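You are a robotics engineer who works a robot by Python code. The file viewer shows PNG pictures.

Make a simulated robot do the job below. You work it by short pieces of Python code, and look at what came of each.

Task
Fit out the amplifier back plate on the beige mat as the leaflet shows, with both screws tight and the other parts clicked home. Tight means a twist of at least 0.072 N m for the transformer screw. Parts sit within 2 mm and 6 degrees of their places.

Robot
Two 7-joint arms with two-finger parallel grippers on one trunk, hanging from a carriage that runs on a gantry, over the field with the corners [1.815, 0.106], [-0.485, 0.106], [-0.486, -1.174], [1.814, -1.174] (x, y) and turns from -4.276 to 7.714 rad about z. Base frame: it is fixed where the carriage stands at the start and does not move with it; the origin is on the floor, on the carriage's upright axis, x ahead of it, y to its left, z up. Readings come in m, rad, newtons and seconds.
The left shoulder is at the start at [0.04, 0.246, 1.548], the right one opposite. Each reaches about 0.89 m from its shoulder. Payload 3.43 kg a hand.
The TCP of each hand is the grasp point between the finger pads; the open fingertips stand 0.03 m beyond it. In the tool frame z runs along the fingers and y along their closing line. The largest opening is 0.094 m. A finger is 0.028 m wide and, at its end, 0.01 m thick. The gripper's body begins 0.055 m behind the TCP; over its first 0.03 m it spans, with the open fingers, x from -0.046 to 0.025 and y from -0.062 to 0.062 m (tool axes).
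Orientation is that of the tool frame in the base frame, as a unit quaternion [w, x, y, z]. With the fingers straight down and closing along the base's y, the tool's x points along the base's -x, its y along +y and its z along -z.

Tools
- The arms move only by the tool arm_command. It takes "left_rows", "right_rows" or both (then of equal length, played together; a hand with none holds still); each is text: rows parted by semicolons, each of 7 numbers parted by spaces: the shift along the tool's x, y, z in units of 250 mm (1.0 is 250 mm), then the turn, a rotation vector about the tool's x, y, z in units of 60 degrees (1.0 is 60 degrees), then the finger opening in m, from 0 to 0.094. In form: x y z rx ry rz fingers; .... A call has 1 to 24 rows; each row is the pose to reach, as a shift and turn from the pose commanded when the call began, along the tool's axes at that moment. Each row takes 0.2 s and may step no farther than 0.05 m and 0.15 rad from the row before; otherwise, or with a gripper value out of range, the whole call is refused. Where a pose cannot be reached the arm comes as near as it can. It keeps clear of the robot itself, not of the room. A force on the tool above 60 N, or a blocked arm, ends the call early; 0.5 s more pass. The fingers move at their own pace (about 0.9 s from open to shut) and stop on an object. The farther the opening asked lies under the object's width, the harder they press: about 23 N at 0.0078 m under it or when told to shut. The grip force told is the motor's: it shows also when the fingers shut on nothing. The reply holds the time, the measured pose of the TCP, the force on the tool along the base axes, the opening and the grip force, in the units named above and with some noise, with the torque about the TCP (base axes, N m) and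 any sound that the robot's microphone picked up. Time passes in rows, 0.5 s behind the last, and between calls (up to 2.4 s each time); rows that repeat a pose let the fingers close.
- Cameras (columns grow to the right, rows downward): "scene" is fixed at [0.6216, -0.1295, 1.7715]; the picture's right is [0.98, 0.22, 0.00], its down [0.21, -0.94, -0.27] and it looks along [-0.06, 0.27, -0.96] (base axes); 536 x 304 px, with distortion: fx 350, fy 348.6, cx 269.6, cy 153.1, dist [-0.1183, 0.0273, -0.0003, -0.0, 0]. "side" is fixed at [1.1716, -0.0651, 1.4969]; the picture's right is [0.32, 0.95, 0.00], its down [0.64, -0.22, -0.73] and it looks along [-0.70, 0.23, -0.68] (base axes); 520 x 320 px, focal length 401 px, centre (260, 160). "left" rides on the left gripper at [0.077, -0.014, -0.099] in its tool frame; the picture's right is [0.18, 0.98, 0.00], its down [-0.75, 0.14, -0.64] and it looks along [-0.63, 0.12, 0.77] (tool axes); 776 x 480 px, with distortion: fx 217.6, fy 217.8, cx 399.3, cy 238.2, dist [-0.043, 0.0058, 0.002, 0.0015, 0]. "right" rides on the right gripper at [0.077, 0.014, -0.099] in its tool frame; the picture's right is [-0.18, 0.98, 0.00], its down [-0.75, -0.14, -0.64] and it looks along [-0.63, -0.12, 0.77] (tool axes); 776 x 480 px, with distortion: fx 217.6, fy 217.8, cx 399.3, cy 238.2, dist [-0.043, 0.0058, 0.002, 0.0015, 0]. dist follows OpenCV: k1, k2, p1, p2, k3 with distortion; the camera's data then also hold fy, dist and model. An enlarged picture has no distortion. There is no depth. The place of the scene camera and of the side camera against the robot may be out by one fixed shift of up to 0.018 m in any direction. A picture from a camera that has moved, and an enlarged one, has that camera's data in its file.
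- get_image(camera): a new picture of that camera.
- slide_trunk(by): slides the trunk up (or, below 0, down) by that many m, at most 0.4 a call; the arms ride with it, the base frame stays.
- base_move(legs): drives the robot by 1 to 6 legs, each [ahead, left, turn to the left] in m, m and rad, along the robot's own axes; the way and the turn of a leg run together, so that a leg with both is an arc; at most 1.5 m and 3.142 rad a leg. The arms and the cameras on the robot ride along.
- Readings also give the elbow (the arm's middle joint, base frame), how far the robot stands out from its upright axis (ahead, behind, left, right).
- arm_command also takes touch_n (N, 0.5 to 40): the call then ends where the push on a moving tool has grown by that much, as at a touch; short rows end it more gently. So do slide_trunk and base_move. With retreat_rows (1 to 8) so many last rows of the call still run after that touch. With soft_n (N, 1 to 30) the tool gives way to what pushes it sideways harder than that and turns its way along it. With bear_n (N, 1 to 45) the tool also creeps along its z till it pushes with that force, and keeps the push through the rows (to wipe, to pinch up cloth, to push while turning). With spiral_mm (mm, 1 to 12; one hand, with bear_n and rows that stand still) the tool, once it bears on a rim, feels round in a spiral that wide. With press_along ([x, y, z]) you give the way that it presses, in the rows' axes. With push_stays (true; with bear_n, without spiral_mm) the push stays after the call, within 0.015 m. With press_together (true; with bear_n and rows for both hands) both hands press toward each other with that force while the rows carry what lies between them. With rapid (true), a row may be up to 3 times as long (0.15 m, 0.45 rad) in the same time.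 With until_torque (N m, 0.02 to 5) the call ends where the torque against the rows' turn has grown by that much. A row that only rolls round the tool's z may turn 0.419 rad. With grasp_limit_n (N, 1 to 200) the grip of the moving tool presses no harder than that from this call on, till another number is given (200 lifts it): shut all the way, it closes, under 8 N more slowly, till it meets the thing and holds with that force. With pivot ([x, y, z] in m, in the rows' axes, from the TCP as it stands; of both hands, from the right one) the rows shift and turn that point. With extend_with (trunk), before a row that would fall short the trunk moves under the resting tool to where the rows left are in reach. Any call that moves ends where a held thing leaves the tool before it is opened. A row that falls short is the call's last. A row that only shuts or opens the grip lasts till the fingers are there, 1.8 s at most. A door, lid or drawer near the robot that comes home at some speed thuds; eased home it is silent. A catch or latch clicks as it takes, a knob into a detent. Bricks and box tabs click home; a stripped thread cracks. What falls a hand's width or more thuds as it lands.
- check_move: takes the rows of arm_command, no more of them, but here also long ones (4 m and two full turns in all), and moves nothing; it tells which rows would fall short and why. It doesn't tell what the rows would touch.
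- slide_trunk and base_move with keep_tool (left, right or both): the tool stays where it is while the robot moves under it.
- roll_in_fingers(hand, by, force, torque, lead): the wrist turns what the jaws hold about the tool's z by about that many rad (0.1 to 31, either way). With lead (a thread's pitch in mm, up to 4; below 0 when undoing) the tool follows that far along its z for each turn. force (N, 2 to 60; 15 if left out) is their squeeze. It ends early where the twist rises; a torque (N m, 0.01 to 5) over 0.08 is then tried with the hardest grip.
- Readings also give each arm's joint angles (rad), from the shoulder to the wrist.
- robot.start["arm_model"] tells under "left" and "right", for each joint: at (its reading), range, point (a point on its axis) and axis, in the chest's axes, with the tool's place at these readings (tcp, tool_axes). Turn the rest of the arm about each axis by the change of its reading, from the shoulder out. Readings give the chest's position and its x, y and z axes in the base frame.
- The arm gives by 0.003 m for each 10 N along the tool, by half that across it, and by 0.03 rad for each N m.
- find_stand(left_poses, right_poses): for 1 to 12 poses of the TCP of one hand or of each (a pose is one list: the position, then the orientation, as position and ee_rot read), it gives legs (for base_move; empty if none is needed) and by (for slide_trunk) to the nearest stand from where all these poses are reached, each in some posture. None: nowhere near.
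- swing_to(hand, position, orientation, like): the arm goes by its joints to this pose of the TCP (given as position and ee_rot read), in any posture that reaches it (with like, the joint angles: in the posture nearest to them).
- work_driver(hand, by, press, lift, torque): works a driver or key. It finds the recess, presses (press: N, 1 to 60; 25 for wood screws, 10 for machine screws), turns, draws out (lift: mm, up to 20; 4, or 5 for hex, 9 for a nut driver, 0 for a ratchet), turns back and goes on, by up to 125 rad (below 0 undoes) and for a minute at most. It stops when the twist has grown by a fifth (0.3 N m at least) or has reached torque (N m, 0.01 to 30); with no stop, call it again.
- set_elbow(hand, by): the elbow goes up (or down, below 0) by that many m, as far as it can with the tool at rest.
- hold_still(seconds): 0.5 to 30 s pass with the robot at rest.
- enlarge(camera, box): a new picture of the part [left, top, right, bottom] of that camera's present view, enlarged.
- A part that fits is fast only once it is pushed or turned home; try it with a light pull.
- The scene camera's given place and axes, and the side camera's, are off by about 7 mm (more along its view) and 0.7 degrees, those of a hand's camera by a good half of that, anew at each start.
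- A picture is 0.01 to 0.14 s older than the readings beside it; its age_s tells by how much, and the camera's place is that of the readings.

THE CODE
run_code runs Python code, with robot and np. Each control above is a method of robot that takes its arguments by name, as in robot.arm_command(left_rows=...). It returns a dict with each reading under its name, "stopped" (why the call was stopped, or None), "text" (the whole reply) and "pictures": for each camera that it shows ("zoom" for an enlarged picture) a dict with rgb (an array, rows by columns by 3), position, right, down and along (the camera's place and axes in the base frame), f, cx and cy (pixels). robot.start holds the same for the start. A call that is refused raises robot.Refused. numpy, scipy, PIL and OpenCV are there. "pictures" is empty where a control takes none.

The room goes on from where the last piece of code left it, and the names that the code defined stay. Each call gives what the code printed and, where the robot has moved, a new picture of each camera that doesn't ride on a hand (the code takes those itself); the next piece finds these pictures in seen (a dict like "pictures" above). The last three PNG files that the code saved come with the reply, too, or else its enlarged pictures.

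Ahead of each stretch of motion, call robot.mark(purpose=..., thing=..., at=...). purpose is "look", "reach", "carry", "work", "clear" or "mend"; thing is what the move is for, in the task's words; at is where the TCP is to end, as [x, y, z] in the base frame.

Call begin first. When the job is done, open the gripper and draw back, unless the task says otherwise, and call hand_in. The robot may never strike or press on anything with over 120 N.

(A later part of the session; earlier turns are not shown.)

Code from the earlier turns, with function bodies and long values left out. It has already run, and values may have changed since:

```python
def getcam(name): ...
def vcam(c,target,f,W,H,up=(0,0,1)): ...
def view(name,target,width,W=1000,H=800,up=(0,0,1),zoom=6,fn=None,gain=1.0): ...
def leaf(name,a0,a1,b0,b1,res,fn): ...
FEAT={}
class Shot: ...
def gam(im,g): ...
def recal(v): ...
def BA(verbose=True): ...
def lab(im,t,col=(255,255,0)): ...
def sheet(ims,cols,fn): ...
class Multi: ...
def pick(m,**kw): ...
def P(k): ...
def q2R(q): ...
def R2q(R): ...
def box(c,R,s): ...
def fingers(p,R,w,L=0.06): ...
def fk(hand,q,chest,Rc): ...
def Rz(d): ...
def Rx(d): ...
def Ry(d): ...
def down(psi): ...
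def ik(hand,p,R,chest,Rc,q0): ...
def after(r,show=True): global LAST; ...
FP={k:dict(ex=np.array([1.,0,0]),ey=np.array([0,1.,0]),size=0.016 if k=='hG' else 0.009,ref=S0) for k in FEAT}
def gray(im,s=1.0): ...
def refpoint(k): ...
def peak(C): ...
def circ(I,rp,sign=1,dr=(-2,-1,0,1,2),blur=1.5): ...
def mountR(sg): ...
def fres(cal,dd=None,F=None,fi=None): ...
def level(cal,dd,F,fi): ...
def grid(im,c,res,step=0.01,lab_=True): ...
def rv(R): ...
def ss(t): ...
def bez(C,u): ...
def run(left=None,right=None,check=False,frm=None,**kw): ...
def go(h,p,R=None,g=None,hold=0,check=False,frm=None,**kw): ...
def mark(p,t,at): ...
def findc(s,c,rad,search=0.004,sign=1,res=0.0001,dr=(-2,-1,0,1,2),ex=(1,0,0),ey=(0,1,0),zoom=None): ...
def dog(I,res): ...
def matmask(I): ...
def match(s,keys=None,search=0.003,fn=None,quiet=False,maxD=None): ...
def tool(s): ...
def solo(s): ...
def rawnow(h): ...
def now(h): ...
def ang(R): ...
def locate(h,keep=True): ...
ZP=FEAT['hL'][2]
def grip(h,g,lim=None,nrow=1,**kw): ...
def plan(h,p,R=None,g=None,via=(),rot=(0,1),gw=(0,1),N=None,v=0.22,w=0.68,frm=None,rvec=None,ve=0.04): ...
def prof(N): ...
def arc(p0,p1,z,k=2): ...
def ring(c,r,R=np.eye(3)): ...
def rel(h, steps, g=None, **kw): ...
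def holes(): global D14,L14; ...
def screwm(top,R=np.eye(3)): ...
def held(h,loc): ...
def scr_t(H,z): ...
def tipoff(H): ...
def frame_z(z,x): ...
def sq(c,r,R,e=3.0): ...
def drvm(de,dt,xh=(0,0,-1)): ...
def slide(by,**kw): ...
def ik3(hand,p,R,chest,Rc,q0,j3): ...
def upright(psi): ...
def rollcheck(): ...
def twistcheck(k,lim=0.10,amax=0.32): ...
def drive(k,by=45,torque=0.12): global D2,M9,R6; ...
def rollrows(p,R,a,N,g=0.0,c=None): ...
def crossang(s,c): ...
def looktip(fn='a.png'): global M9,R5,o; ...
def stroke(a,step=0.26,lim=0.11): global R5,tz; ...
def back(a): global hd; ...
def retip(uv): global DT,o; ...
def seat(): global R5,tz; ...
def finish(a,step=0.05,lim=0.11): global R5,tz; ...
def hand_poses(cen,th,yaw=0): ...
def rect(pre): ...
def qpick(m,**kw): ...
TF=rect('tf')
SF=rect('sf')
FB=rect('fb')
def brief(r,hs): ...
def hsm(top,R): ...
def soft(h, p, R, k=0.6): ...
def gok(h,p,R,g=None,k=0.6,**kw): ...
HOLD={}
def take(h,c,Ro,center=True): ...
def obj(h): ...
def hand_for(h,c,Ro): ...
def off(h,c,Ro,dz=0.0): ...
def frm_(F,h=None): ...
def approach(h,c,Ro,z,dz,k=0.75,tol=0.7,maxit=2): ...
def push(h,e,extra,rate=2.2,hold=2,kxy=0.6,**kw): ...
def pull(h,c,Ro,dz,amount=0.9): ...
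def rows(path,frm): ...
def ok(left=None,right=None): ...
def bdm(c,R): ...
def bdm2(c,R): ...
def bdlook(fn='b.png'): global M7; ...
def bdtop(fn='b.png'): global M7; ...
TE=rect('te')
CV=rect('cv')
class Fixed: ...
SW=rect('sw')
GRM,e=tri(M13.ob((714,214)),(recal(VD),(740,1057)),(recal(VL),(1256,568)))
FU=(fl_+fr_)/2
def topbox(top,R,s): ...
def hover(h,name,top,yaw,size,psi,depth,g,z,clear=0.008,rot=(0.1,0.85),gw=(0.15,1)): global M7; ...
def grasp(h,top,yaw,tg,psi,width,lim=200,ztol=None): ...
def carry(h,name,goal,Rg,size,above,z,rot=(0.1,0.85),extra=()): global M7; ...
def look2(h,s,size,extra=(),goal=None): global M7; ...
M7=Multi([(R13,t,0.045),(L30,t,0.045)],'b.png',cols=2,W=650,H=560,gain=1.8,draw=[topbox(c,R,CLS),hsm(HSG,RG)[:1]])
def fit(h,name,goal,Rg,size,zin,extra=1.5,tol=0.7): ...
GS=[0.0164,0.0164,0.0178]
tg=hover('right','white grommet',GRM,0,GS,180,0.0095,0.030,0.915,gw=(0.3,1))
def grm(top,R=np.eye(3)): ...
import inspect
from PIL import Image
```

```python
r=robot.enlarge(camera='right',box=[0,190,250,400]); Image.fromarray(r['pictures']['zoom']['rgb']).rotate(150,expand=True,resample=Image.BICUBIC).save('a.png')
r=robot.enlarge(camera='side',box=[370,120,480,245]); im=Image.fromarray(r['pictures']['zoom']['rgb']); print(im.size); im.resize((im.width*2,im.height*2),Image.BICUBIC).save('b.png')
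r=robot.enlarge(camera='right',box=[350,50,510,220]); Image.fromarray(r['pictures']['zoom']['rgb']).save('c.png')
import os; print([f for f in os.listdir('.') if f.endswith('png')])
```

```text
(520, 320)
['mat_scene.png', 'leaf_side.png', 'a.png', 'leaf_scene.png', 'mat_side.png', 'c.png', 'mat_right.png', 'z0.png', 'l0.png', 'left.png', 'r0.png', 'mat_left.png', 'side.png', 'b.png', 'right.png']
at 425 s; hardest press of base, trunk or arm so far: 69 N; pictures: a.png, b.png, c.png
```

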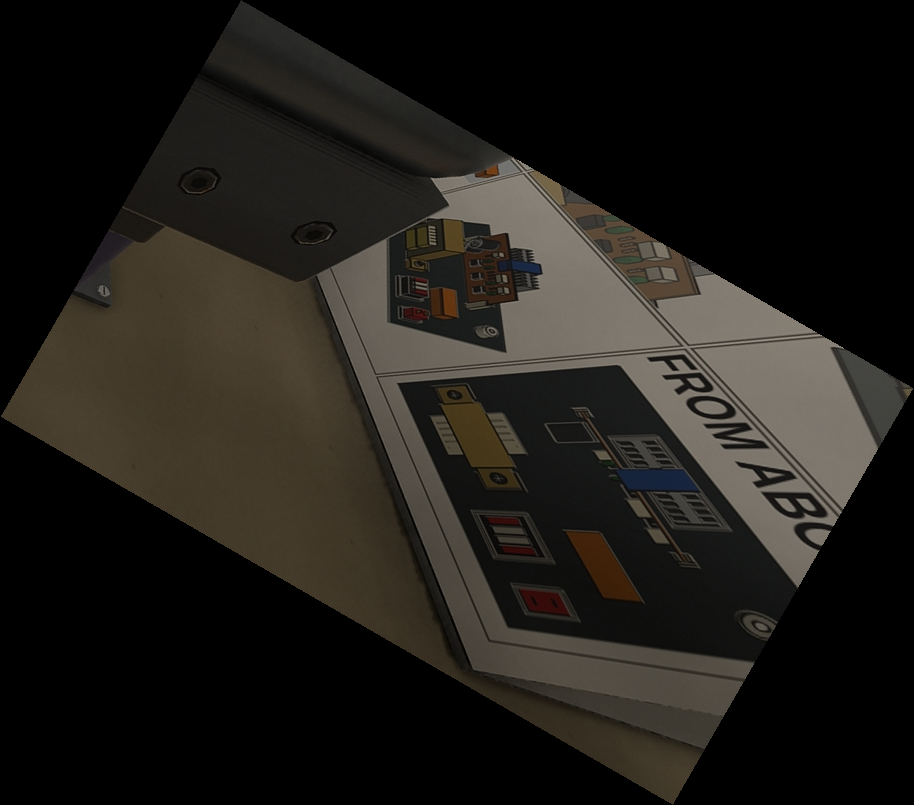

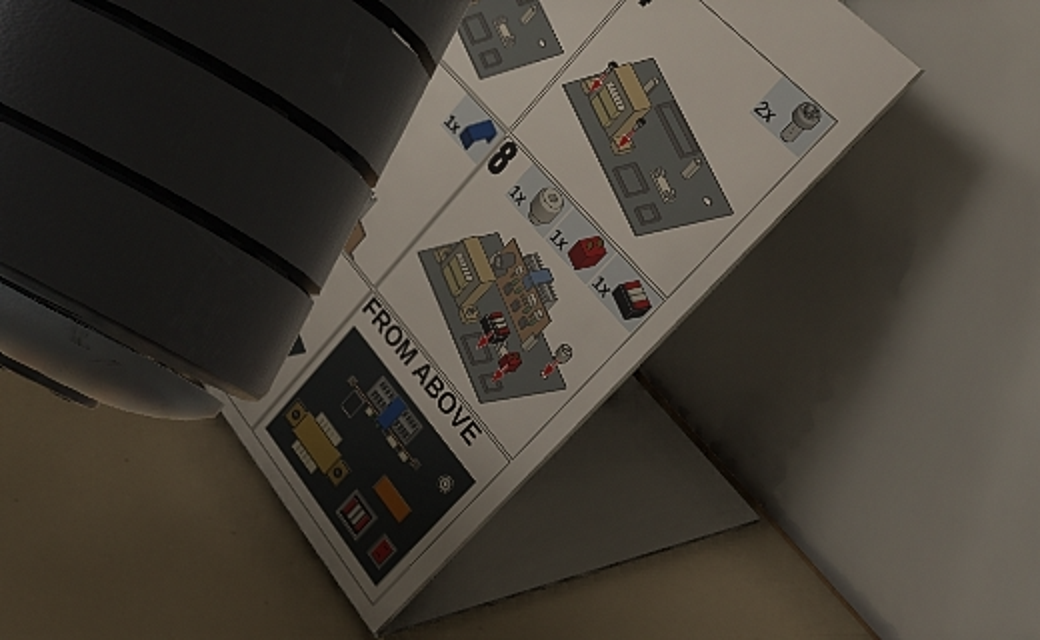

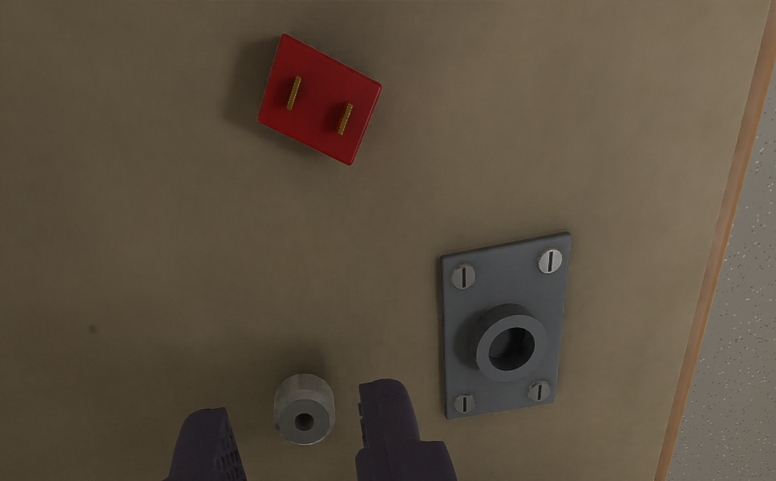

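```python
h='right'
mark('reach','grommet',tg)
s=grasp(h,GRM,0,tg,180,0.016,ztol=0.8)
look2(h,s,GS)
```

```text
right t 426.1 [0.7471 0.1236 0.8191] err [-1.6 -1.2  0.5] [-1.  7. -1.] F [-0.4, -0.4, 0.1]  T [0.03, -0.01, -0.01] w 0.0297 gf 0.1 q [ 1.18  0.75 -2.15  1.74 -0.75 -0.39  0.94] zc 1.3984
 loc right 16 j_br j_fr g_bl g_br g_fl g_fr lf4 lf5 lf6 d26 d27 d28 d31 d42 d44 d46 max 0.09 d [-0.7  0.7  0.2  0.2 -0.6 -0.3] sd [0.05 0.04 0.08]
 true [0.7481 0.1237 0.8189] psi 179.90 tilt [-0.3  -0.01] vs est [-0.5 -1.   0.4] [-0.2  5.2 -1.7]
right t 427.1 [0.7467 0.1227 0.8191] err [-1.4 -1.   0.1] [-0. -7.  1.] F [0.3, -0.5, 0.2] [-0.23, 0.01, 0.03] T [0.01, 0.0, 0.03] w 0.0146 gf 22.7 q [ 1.18  0.75 -2.15  1.74 -0.76 -0.4   0.95] zc 1.3984
 loc right 16 j_br j_fr g_bl g_br g_fl g_fr lf4 lf5 lf6 d26 d27 d28 d31 d42 d44 d46 max 0.08 d [-1.2  3.5  1.4 -0.9 -0.4 -0.2] sd [0.05 0.04 0.08]
 true [0.7477 0.1236 0.8189] psi 179.90 tilt [0.17 0.1 ] vs est [-0.4 -0.1 -0. ] [ 2.  -8.2  0. ]
  in tool [ 0.88 -1.07 22.25]
at 427 s; hardest press of base, trunk or arm so far: 69 N; pictures: scene, side, b.png
```

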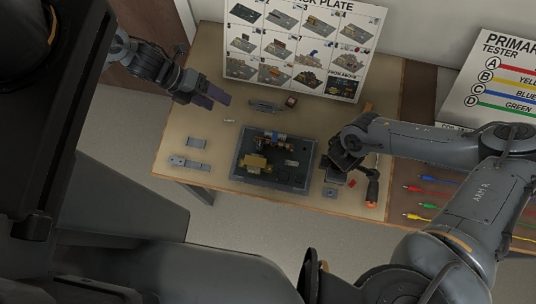

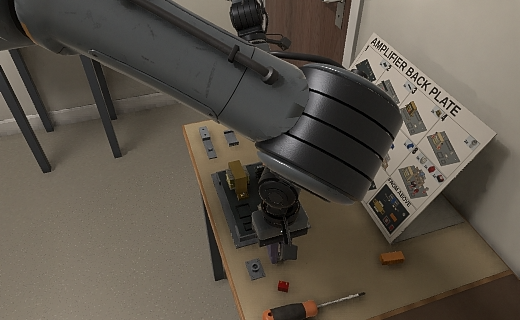

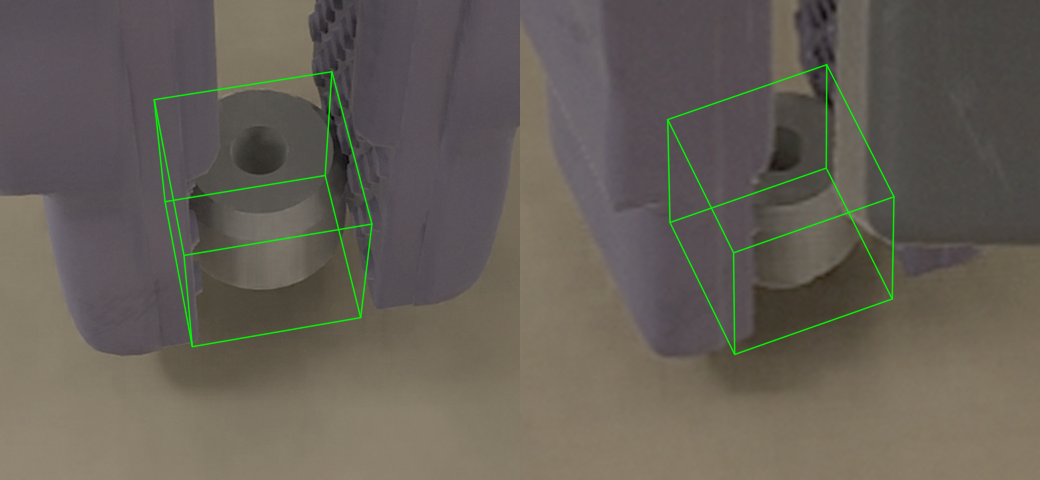

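```python
c,R=obj(h); print(c)
M7=Multi([(s,c-[0,0,.008],.04),(Shot('side',False),c-[0,0,.008],.04),(locate('left',False),c-[0,0,.008],.05)],'b.png',cols=3,W=400,H=400,gain=1.8,draw=grm(c,R))
GG=np.r_[FEAT['hG'][:2],ZP+0.0118]
M8=Multi([(locate('left',False),FEAT['hG'],.07),(Shot('scene',False),FEAT['hG'],.07)],'c.png',cols=2,W=400,H=400,gain=1.8,draw=[ring(FEAT['hG'],.0052)])
```

```text
[0.7487 0.1237 0.7967]
 loc left 26 j_bl j_br hG s_bl s_br s_fl s_fr g_bl g_br g_fl b_l b_r lf5 lf6 d2 d26 d27 d28 d31 d38 d42 d44 d46 d47 d54 d99 max 0.26 d [-2.1 -0.9 -0.6  0.4 -0.5 -0.3] sd [0.06 0.1  0.09]
 true [0.3997 0.2116 0.9512] psi -89.93 tilt [40.48 -0.04] vs est [-0.1  0.   0. ] [-0.1 -0.  -0. ]
 loc left 26 j_bl j_br hG s_bl s_br s_fl s_fr g_bl g_br g_fl b_l b_r lf5 lf6 d2 d26 d27 d28 d31 d38 d42 d44 d46 d47 d54 d99 max 0.23 d [-2.1 -0.9 -0.6  0.4 -0.5 -0.3] sd [0.06 0.1  0.09]
 true [0.3997 0.2116 0.9512] psi -89.93 tilt [40.48 -0.04] vs est [0. 0. 0.] [-0. -0.  0.]
at 427 s; hardest press of base, trunk or arm so far: 69 N; pictures: b.png, c.png
```

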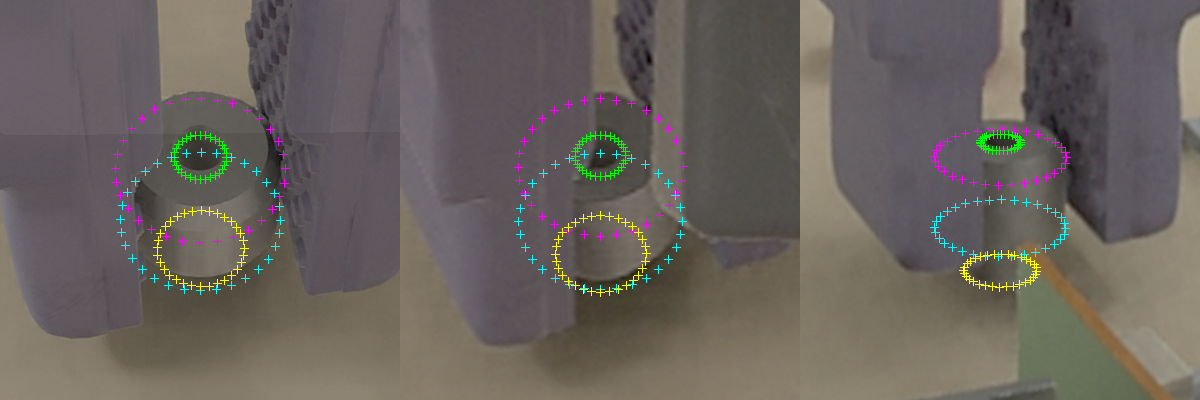

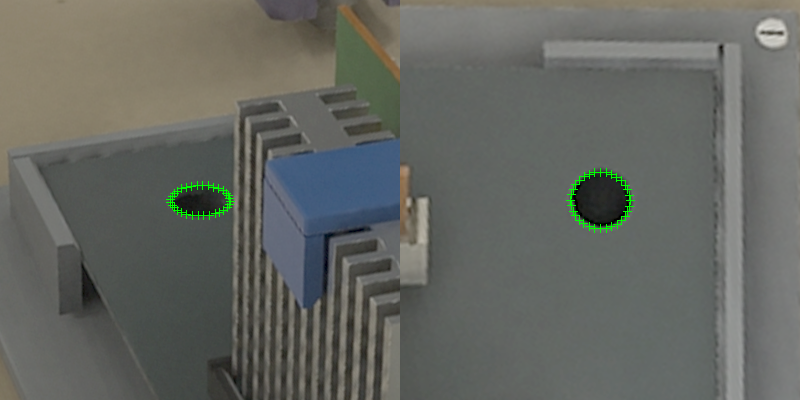

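```python
e=carry(h,'grommet',GG,Rz(0),GS,0.013,0.875)
c,R=obj(h); s=locate(h)
M7=Multi([(s,c-[0,0,.014],.05),(Shot('side',False),c-[0,0,.014],.05),(locate('left',False),c-[0,0,.014],.05)],'b.png',cols=3,W=400,H=400,gain=1.8,draw=grm(c,R)+[ring(FEAT['hG'],.0052)])
```

```text
right t 429.6 [0.6593 0.1814 0.8392] err [-0.   0.8 -2.4] [0. 1. 6.] F [0.1, -0.3, 0.0]  T [0.01, -0.04, -0.02] w 0.0146 gf 23.2 q [ 1.23  0.5  -2.07  1.58 -0.91 -0.3   1.09] zc 1.3991
 loc right 10 j_br g_bl g_fl lf4 lf5 d26 d28 d42 d44 d55 max 0.09 d [-0.5  1.2  2.5 -0.7  0.4 -0.8] sd [0.05 0.06 0.07]
 true [0.6602 0.182  0.8402] psi -179.63 tilt [0.2  0.11] vs est [ 0.8  1.5 -1.4] [ 1.9 -0.5  6.5]
  part off [ 0.83  1.53 11.59] rot [ 0.11 -0.03  0.37]
 loc right 10 j_br g_bl g_fl lf4 lf5 d26 d28 d42 d44 d55 max 0.11 d [-0.5  1.3  2.5 -0.6  0.4 -0.8] sd [0.05 0.06 0.07]
 true [0.6602 0.182  0.8402] psi -179.63 tilt [0.21 0.11] vs est [ 0. -0. -0.] [ 0.1 -0.   0. ]
 loc left 26 j_bl j_br hG s_bl s_br s_fl s_fr g_bl g_br g_fl b_l b_r lf5 lf6 d2 d23 d26 d27 d28 d31 d38 d42 d44 d47 d54 d99 max 0.20 d [-2.2 -0.8 -0.6  0.5 -0.4 -0.2] sd [0.06 0.1  0.09]
 true [0.3996 0.2115 0.9512] psi -89.93 tilt [40.47 -0.03] vs est [-0.1 -0.1 -0. ] [0.1 0.2 0. ]
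at 430 s; hardest press of base, trunk or arm so far: 69 N; pictures: scene, side, b.png
```

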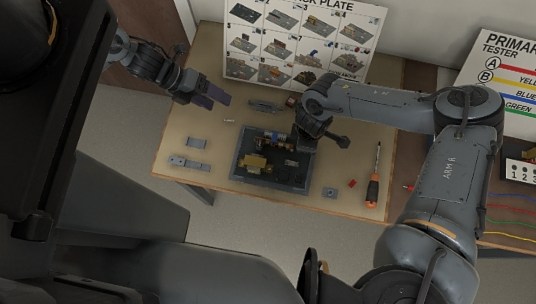

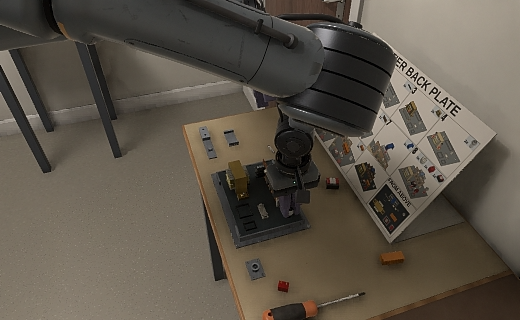

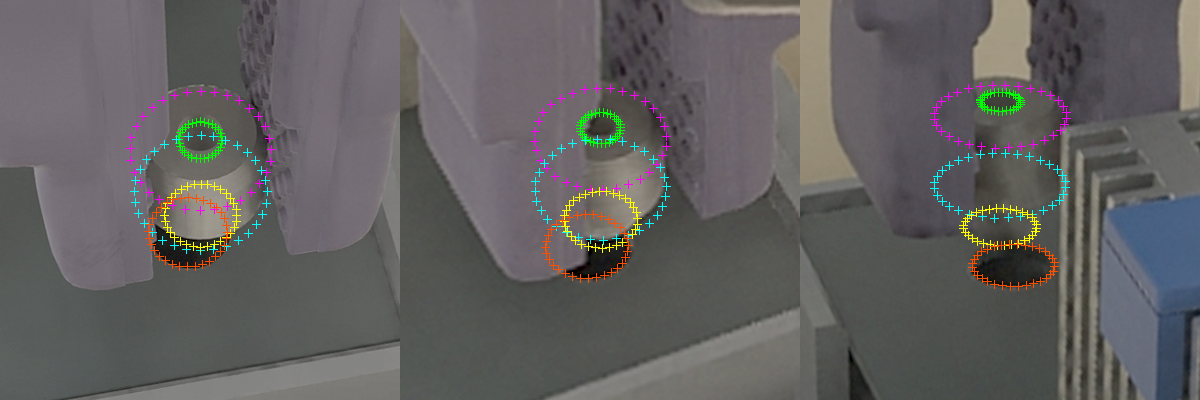

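```python
FP.pop('hG',None)
print(fit(h,'grommet',GG,Rz(0),GS,0.0078,extra=1.5,tol=0.6))
c,R=obj(h); s=locate(h)
M8=Multi([(s,GG-[0,0,.008],.05),(Shot('side',False),GG-[0,0,.008],.05),(locate('left',False),GG-[0,0,.008],.05)],'b.png',cols=3,W=400,H=400,gain=1.8,draw=grm(GG)[:3:2])
```

```text
right t 430.2 [0.6592 0.18   0.8371] err [-0.2 -0.6  0.7] [-1.  2. -3.] F [-0.6, 0.7, 0.4]  T [0.03, 0.0, 0.02] w 0.0146 gf 22.9 q [ 1.22  0.5  -2.06  1.57 -0.91 -0.31  1.1 ] zc 1.3991
 loc right 10 j_br g_bl g_fl lf4 lf5 d26 d28 d42 d44 d55 max 0.10 d [-1.7  1.9  2.1  0.5  0.3  0.1] sd [0.04 0.06 0.07]
 true [0.6594 0.1803 0.8368] psi 179.87 tilt [0.15 0.09] vs est [ 0.1 -0.3  0.5] [ 1.6  0.3 -2.3]
  part off [ 0.04 -0.22  8.25] rot [ 0.09  0.02 -0.13]
right t 431.9 [0.6599 0.1801 0.8279] err [ 0.5 -0.3  0.8] [-4.  2. -0.] F [0.2, -1.3, 1.0] [0.7, -0.77, 1.14] T [-0.09, 0.04, -0.01] w 0.0146 gf 22.9 q [ 1.2   0.49 -2.07  1.54 -0.89 -0.3   1.08] zc 1.3991
  >> heard: snap
 loc right 9 j_br g_bl lf4 lf5 d26 d28 d42 d44 d55 max 0.10 d [-1.7  1.3  1.8 -0.3  0.5  0.4] sd [0.05 0.06 0.07]
 true [0.6601 0.1807 0.8276] psi 179.87 tilt [ 0.16 -0.01] vs est [0.7 0.3 0.5] [-1.8 -0.   0.1]
  part off [ 0.76  0.18 -1.02] rot [-0.01  0.02 -0.13]
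right t 432.8 [0.659  0.1796 0.8273] err [-1.1 -1.1 -1.6] [0. 1. 0.] F [1.3, 1.2, -2.8] [0.23, 1.09, -3.35] T [-0.04, -0.02, 0.0] w 0.0146 gf 22.8 q [ 1.2   0.49 -2.07  1.55 -0.89 -0.31  1.08] zc 1.3991
 loc right 9 j_br g_bl lf4 lf5 d26 d28 d42 d44 d55 max 0.11 d [-2.3  2.1  1.4 -0.3 -0.8 -0.2] sd [0.05 0.06 0.07]
 true [0.6604 0.18   0.8275] psi 179.86 tilt [0.28 0.12] vs est [ 0.3 -0.7 -1.4] [ 2.3 -2.2 -0.2]
  part off [ 1.11 -0.44 -1.06] rot [ 0.12 -0.11 -0.14]
True
 loc right 9 j_br g_bl lf4 lf5 d26 d28 d42 d44 d55 max 0.13 d [-2.3  2.   1.3 -0.3 -0.8 -0.2] sd [0.05 0.06 0.07]
 true [0.6604 0.18   0.8275] psi 179.85 tilt [0.28 0.11] vs est [0. 0. 0.] [-0.1  0.  -0.1]
 loc left 24 j_bl j_br s_bl s_br s_fl s_fr g_bl g_br g_fl b_l b_r lf5 lf6 d2 d26 d27 d28 d31 d38 d42 d44 d47 d54 d99 max 0.14 d [-1.7 -0.7 -2.  -0.5 -0.8  0.6] sd [0.06 0.1  0.09]
 true [0.4    0.2117 0.9514] psi -89.93 tilt [40.48 -0.04] vs est [0.4 0.1 0.1] [-0.1 -0.2 -0.1]
at 433 s; hardest press of base, trunk or arm so far: 69 N; pictures: scene, side, b.png
```

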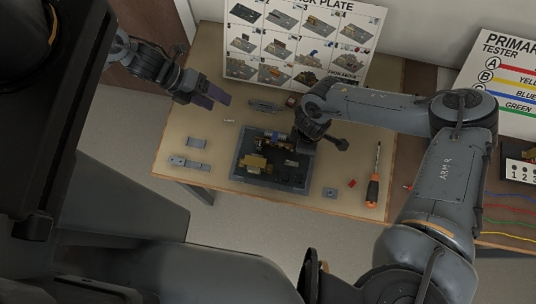

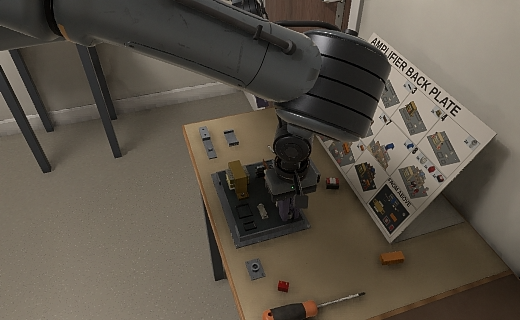

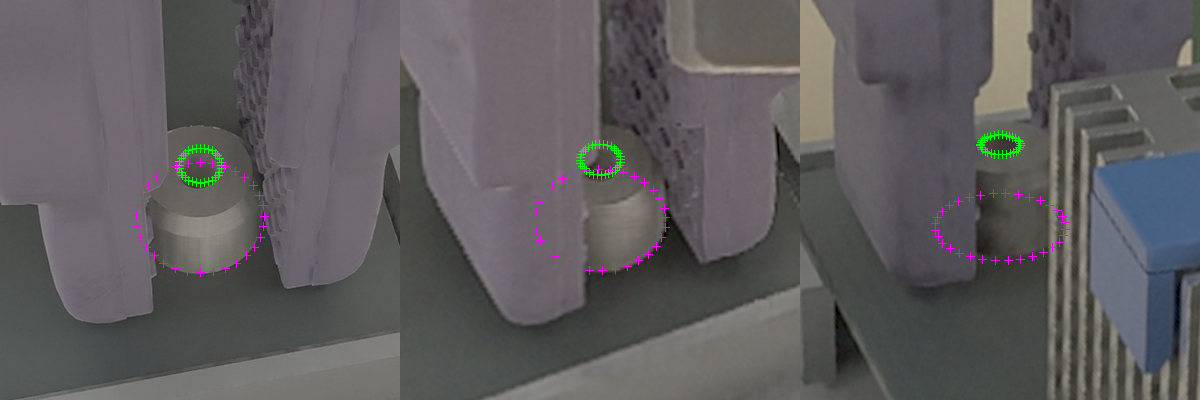

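```python
print(SW,SF,TE,TF,FB,CV,FU)
M8=Multi([(s,np.r_[0.6606,0.0906,ZP],.05),(s,np.r_[0.6166,0.0905,ZP],.06),(s,np.r_[0.6324,0.1296,ZP],.06),(Shot('side',False),np.r_[0.6606,0.0906,ZP],.05),(Shot('side',False),np.r_[0.6166,0.0905,ZP],.06),(Shot('side',False),np.r_[0.6324,0.1296,ZP],.06)],'b.png',cols=3,W=400,H=400,gain=2.2)
M9=Multi([(s,TE[0]-[0,0,.005],.07),(Shot('side',False),TE[0]-[0,0,.005],.07),(locate('left',False),TE[0]-[0,0,.005],.07),(s,SW[0]-[0,0,.005],.05),(Shot('side',False),SW[0]-[0,0,.005],.05),(Shot('scene',False),SW[0]-[0,0,.005],.05)],'c.png',cols=3,W=400,H=400,gain=2.0)
```

```text
(array([0.8129, 0.1104, 0.7927]), np.float64(57.492115396251904), np.float64(0.019333084894769086), np.float64(0.013475154643445971)) (array([0.6606, 0.0906, 0.7993]), np.float64(0.12372947421672885), np.float64(0.019808765298485652), np.float64(0.025745579609306745)) (array([0.5943, 0.3202, 0.7931]), np.float64(69.17038652836614), np.float64(0.029562591110178848), np.float64(0.026138990387525478)) (array([0.6166, 0.0905, 0.7993]), np.float64(0.23371730064786703), np.float64(0.03579144574365184), np.float64(0.03162544726569273)) (array([0.6324, 0.1296, 0.7985]), np.float64(0.011427077533323525), np.float64(0.039080256094370866), np.float64(0.012706130645651865)) (array([0.8237, 0.3429, 0.7934]), np.float64(80.39917698188175), np.float64(0.04367435437869752), np.float64(0.01793621301114676)) [0.4229 0.2238 0.7818]
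 loc left 24 j_bl j_br s_bl s_br s_fl s_fr g_bl g_br g_fl b_l b_r lf5 lf6 d2 d26 d27 d28 d31 d38 d42 d44 d47 d54 d99 max 0.19 d [-1.8 -0.7 -2.  -0.5 -0.8  0.6] sd [0.06 0.1  0.09]
 true [0.4    0.2117 0.9514] psi -89.93 tilt [40.48 -0.04] vs est [-0. -0.  0.] [ 0. -0.  0.]
at 433 s; hardest press of base, trunk or arm so far: 69 N; pictures: b.png, c.png
```

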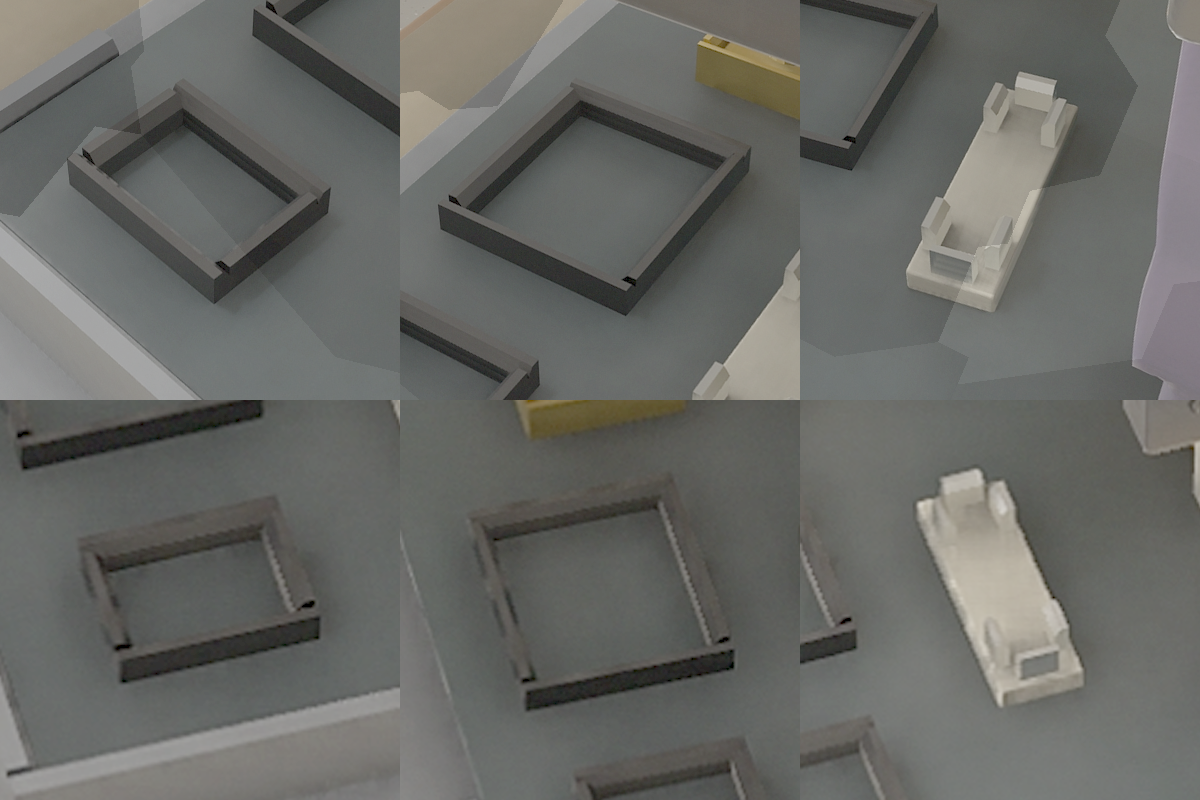

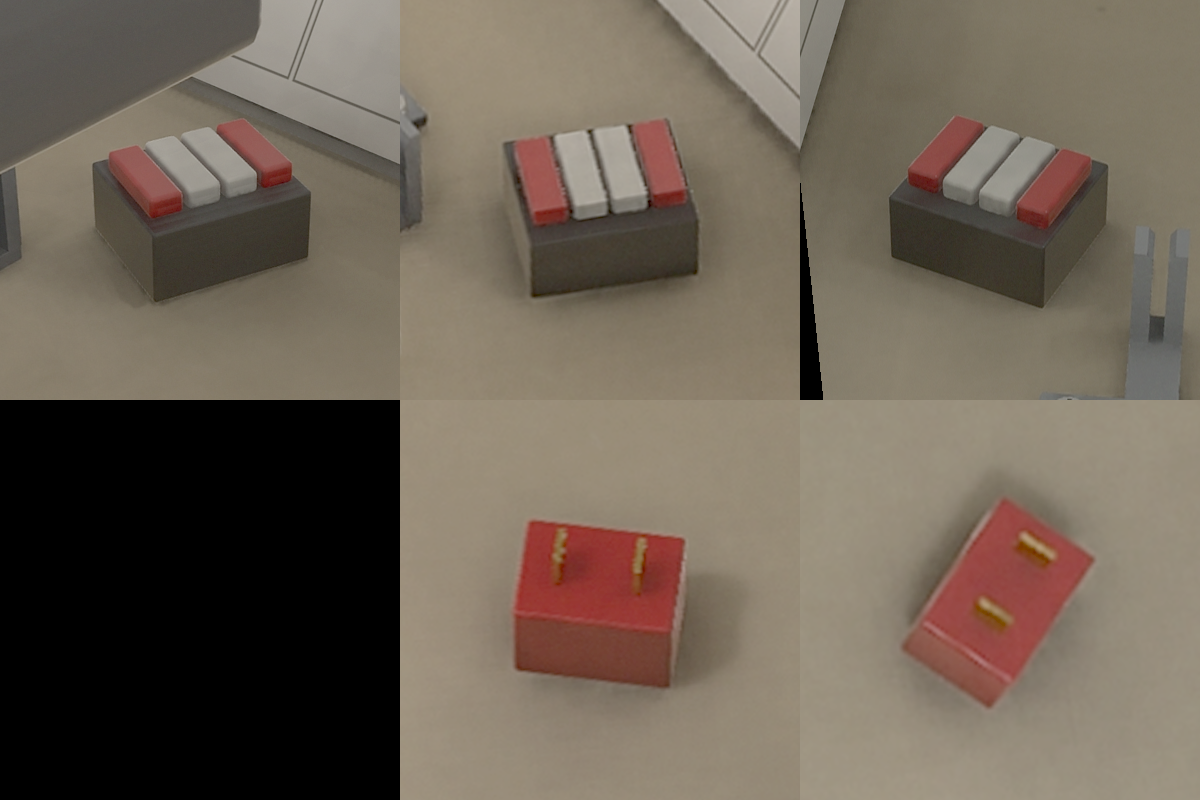

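```python
mark('clear','grommet',now(h)[0]+[0,0,.03]); grip(h,0.034)
SS=[SW[2],SW[3],0.0138]
tg=hover(h,'switch',SW[0],SW[1],SS,SW[1]+90,0.007,0.034,0.885,clear=0.010)
```

```text
right t 433.7 [0.6585 0.1789 0.8285] err [-1.9 -1.1  1. ] [-2.  3. -0.] F [0.4, 1.4, 0.3] [1.18, 0.67, -1.72] T [0.02, -0.03, 0.02] w 0.0346 gf 0.0 q [ 1.2   0.49 -2.07  1.55 -0.89 -0.31  1.08] zc 1.3991
right t 436.4 [0.8112 0.1116 0.8349] err [-1.7  1.2  0.8] [-6.  4.  5.] F [0.4, -0.1, 0.5]  T [-0.01, -0.03, -0.01] w 0.0346 gf 0.0 q [ 1.16  0.97 -2.08  1.8  -0.77 -0.39  1.33] zc 1.3991
 loc right 10 j_fr g_bl g_br g_fl g_fr d23 d31 d38 d54 d55 max 0.08 d [-1.5  2.4  1.6  0.   1.  -0.1] sd [0.07 0.06 0.1 ]
 true [0.8118 0.1123 0.8353] psi 147.78 tilt [-0.1  -0.33] vs est [-1.   1.8  1.2] [-5.7  1.8  5.1]
at 436 s; hardest press of base, trunk or arm so far: 69 N; pictures: scene, side, b.png
```

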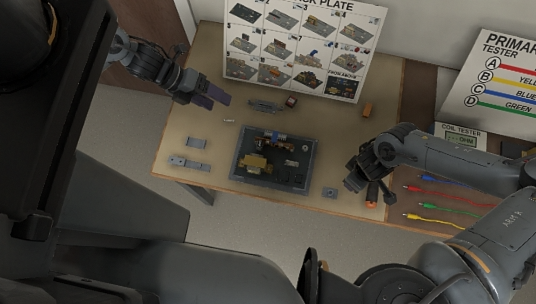

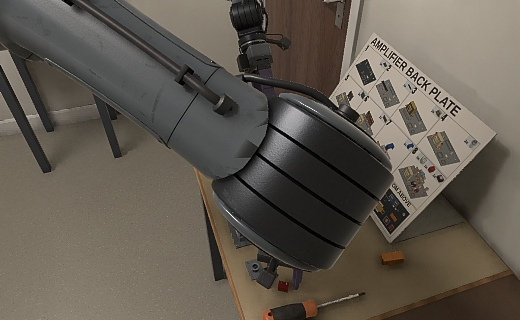

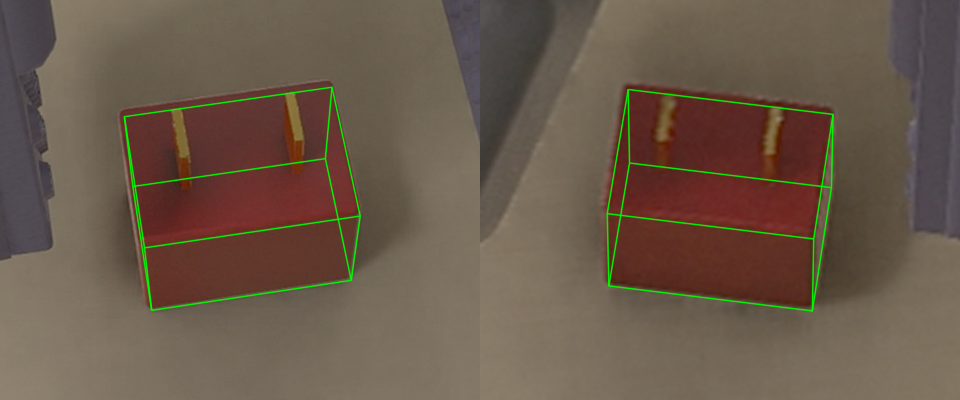

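```python
SWt=SW[0]+[0,0,0.0009]; SS=[0.0197,0.0136,0.0147]
s=grasp(h,SWt,SW[1],tg,SW[1]+90,0.019,ztol=0.8)
SG=np.r_[SF[0][:2],ZP+SS[2]]
e=carry(h,'switch',SG,Rz(90),SS,0.012,0.875,extra=topbox(SF[0],Rz(0),[SF[2],SF[3],0.0001]))
```

```text
right t 437.6 [0.8105 0.1101 0.8177] err [-2.4 -0.4  0.6] [-7.  5. -4.] F [-0.8, -0.6, 0.2]  T [0.01, -0.02, -0.01] w 0.0346 gf 0.1 q [ 1.13  0.93 -2.1   1.75 -0.72 -0.39  1.33] zc 1.3972
 loc right 10 j_fr g_bl g_br g_fl g_fr d2 d23 d38 d54 d55 max 0.11 d [-2.   1.7  2.5 -0.   0.1 -0.4] sd [0.08 0.05 0.1 ]
 true [0.8117 0.1098 0.8172] psi 147.32 tilt [-0.14 -0.33] vs est [-1.2 -0.7  0.1] [-5.8  2.4 -3. ]
right t 438.5 [0.8106 0.1101 0.8176] err [-1.1  0.3  0.5] [-0.  3. -1.] F [0.0, -0.2, 0.3] [-0.06, -0.02, 0.0] T [-0.01, -0.01, -0.02] w 0.019 gf 23.4 q [ 1.13  0.93 -2.1   1.75 -0.72 -0.39  1.33] zc 1.3972
 loc right 10 j_fr g_bl g_br g_fl g_fr d0 d2 d23 d38 d55 max 0.13 d [-1.5  1.4  2.5  0.  -0.1 -0.3] sd [0.09 0.05 0.1 ]
 true [0.8118 0.1097 0.8171] psi 147.33 tilt [-0.16 -0.31] vs est [ 0.1 -0.1 -0.1] [0.4 0.4 0.2]
  in tool [ 0.51 -1.38 23.5 ]
right t 441.2 [0.6599 0.0911 0.8455] err [-0.1  0.5  0.8] [ 2. -3.  2.] F [-0.2, 0.5, -0.3]  T [-0.01, -0.01, 0.03] w 0.019 gf 23.0 q [ 1.17  0.58 -2.09  1.84 -0.92 -0.51  1.23] zc 1.3977
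 loc right 16 j_br j_fr s_br s_fr g_bl g_fl lf2 lf3 lf4 lf5 d26 d28 d42 d44 d46 d55 max 0.15 d [-1.7  1.8  0.8  0.2 -0.2 -0.4] sd [0.05 0.05 0.1 ]
 true [0.661  0.0908 0.845 ] psi -179.91 tilt [0.3  0.22] vs est [1.  0.2 0.3] [ 3.9 -4.7  1.6]
  part off [ 1.15  0.38 12.26] rot [ 0.22 -0.27  0.09]
at 441 s; hardest press of base, trunk or arm so far: 69 N; pictures: scene, side, b.png
```

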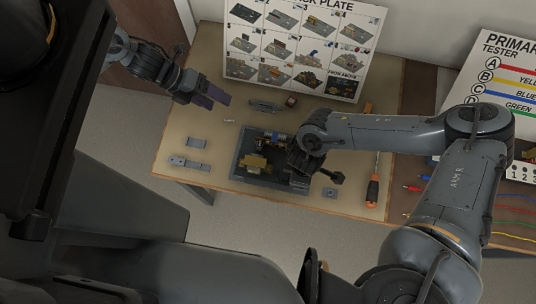

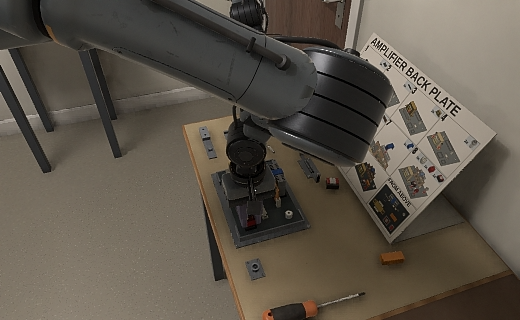

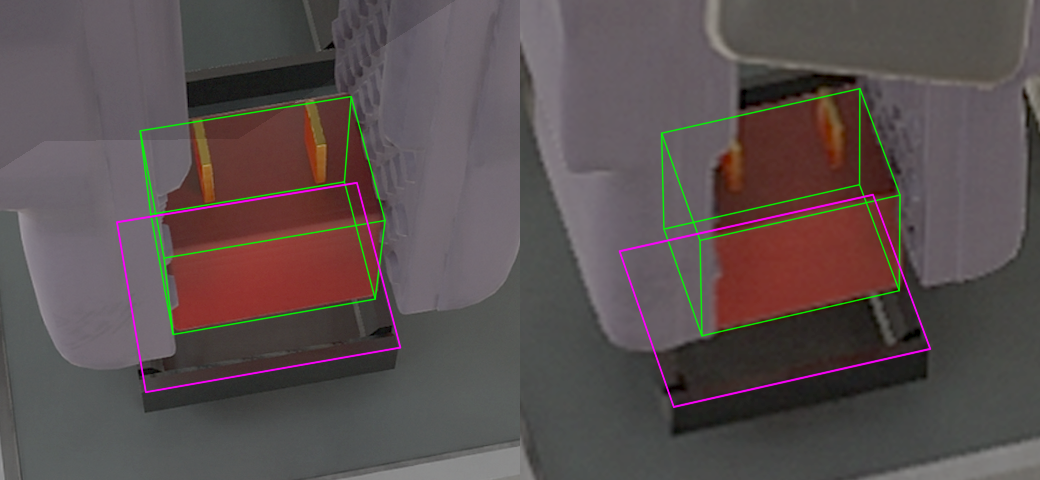

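```python
s=locate(h); D=Shot('side',False)
t=np.r_[SF[0][0]+.008,SF[0][1],ZP+.004]
M7=Multi([(s,t,.036),(D,t,.036)],'b.png',cols=2,W=600,H=500,gain=3.2)
M8=Multi([(s,t,.036),(D,t,.036)],'c.png',cols=2,W=600,H=500,gain=3.2,draw=[topbox(SF[0],Rz(0),[SF[2],SF[3],SF[0][2]-ZP])])
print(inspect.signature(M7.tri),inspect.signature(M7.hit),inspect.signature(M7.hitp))
```

```text
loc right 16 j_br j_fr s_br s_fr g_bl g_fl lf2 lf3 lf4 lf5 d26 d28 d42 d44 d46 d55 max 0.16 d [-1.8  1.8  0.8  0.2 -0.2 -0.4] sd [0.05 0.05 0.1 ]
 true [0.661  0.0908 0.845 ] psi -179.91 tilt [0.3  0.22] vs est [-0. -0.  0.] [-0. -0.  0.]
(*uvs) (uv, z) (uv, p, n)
at 441 s; hardest press of base, trunk or arm so far: 69 N; pictures: b.png, c.png
```

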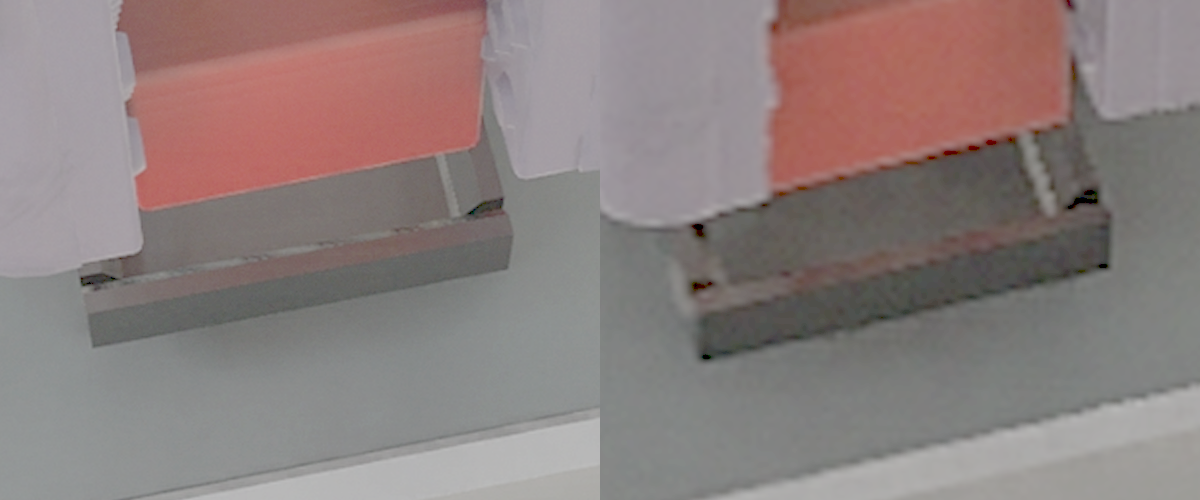

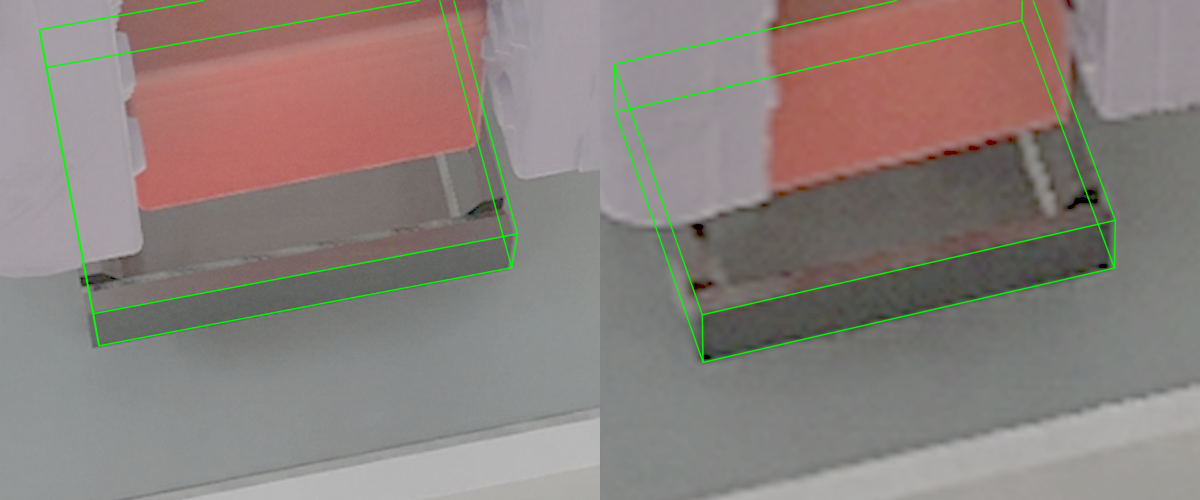

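```python
HOLD[h][0][0]-=0.0002
SG[1]-=0.0002
print(fit(h,'switch',SG,Rz(90),SS,0.0078,extra=1.3,tol=0.6))
```

```text
right t 441.9 [0.6597 0.091  0.8408] err [-0.6  0.6  0.3] [-0.  4.  2.] F [0.2, 0.2, -0.1]  T [0.0, 0.0, 0.01] w 0.019 gf 22.8 q [ 1.16  0.58 -2.09  1.83 -0.9  -0.5   1.21] zc 1.3977
 loc right 14 j_br j_fr s_br s_fr g_bl g_fl lf2 lf3 lf4 d28 d42 d44 d46 d55 max 0.14 d [-2.3  2.1  2.3 -0.6  0.6 -0.5] sd [0.05 0.05 0.1 ]
 true [0.6606 0.0911 0.8411] psi -179.89 tilt [-0.06  0.12] vs est [0.4 0.7 0.6] [2.  1.5 1.9]
  part off [0.35 0.82 8.39] rot [0.12 0.09 0.11]
right t 442.3 [0.659  0.0892 0.8402] err [-1.3 -1.2  0.2] [0. 5. 0.] F [0.5, 0.6, 0.1]  T [0.01, 0.01, 0.01] w 0.019 gf 23.5 q [ 1.16  0.58 -2.09  1.83 -0.9  -0.51  1.21] zc 1.3977
 loc right 15 j_br j_fr s_br s_fr g_bl g_fl lf2 lf3 lf4 d26 d28 d42 d44 d46 d55 max 0.12 d [-1.6  1.1  1.3 -0.2 -1.5 -0.3] sd [0.05 0.05 0.1 ]
 true [0.6608 0.0897 0.8401] psi -179.95 tilt [-0.17  0.1 ] vs est [ 0.6 -0.7  0.2] [1.7 3.5 0.9]
  part off [ 0.47 -0.59  7.39] rot [0.1  0.2  0.05]
False
at 442 s; hardest press of base, trunk or arm so far: 69 N; pictures: scene, side, b.png
```

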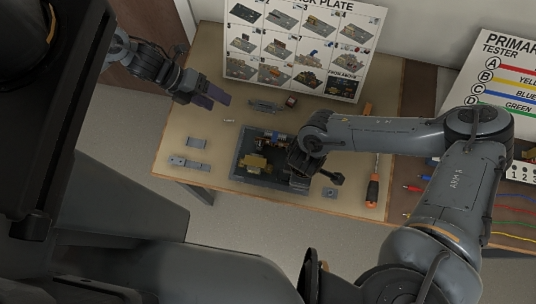

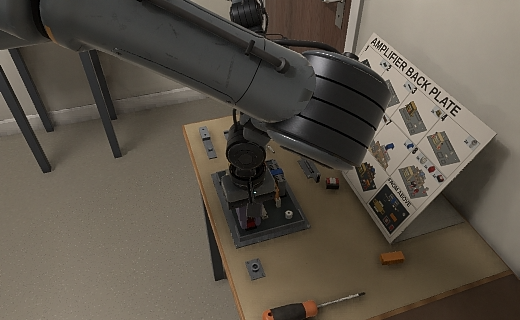

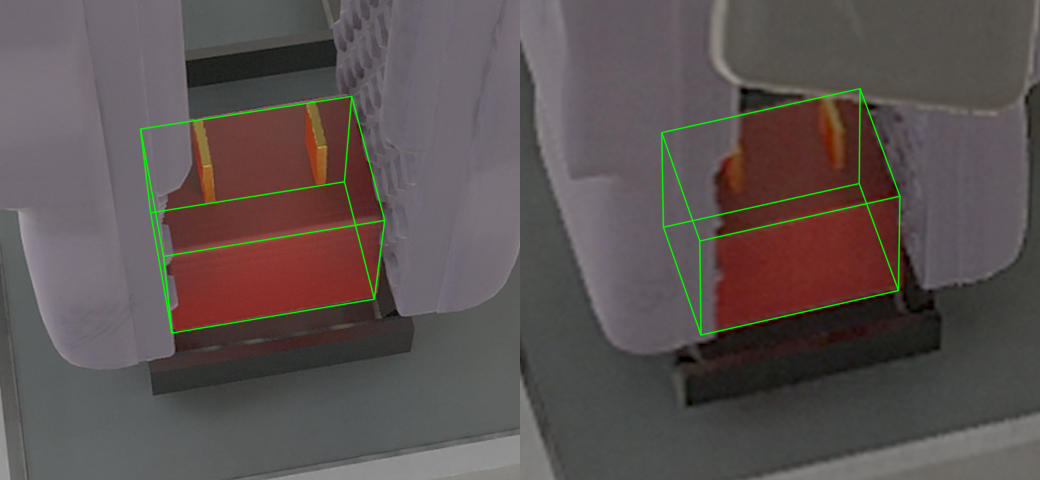

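```python
def seat(h,name,goal,Rg,size,extra=1.3,kxy=0.4):
    e=off(h,goal,Rg,size[2]); mark('work',name,hand_for(h,goal,Rg)[0])
    r=push(h,e,extra,kxy=kxy); s=locate(h,False); e=off(h,goal,Rg,size[2]); snap='snap' in r['text'] or 'click' in r['text']
    if snap: r,s,e=pull(h,goal,Rg,size[2],0.9)
    look2(h,s,size,goal=(goal,Rg)); return snap
print(seat(h,'switch',SG,Rz(90),SS))
```

```text
part off [ 0.47 -0.59  7.39] rot [0.1  0.2  0.05]
right t 443.8 [0.6603 0.0896 0.833 ] err [-0.3 -0.4  1.5] [-5.  2.  0.] F [0.4, -1.0, 9.4] [0.67, -0.51, 9.68] T [-0.11, -0.03, -0.09] w 0.019 gf 22.9 q [ 1.15  0.57 -2.09  1.81 -0.89 -0.5   1.19] zc 1.3986
  >> heard: snap
 loc right 14 j_br j_fr s_fr g_bl g_fl lf2 lf3 lf4 d26 d28 d42 d44 d46 d55 max 0.14 d [-1.2  2.7  1.3  0.3  1.   0.7] sd [0.05 0.04 0.1 ]
 true [0.6605 0.0899 0.8331] psi -179.99 tilt [-0.14 -0.05] vs est [-0.1 -0.   1.7] [-2.6 -0.5 -0.8]
  part off [ 0.19 -0.48  0.36] rot [-0.05  0.17  0.01]
right t 444.7 [0.6604 0.0896 0.833 ] err [-0.1 -0.4 -2.6] [-2.  3.  1.] F [-0.6, 0.4, -0.2] [0.2, 0.0, 0.03] T [-0.07, 0.01, -0.05] w 0.019 gf 23.1 q [ 1.15  0.58 -2.09  1.81 -0.89 -0.51  1.19] zc 1.3985
 loc right 14 j_br j_fr s_fr g_bl g_fl lf2 lf3 lf4 d26 d28 d42 d44 d46 d55 max 0.13 d [-1.2  2.7  1.1  0.3  1.   0.7] sd [0.05 0.04 0.1 ]
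 true [0.6606 0.09   0.8331] psi 179.97 tilt [-0.18 -0.03] vs est [ 0.   0.  -2.5] [ 0.4  0.7 -0.6]
  part off [ 0.19 -0.46  0.37] rot [-0.03  0.21 -0.03]
True
at 445 s; hardest press of base, trunk or arm so far: 69 N; pictures: scene, side, b.png
```

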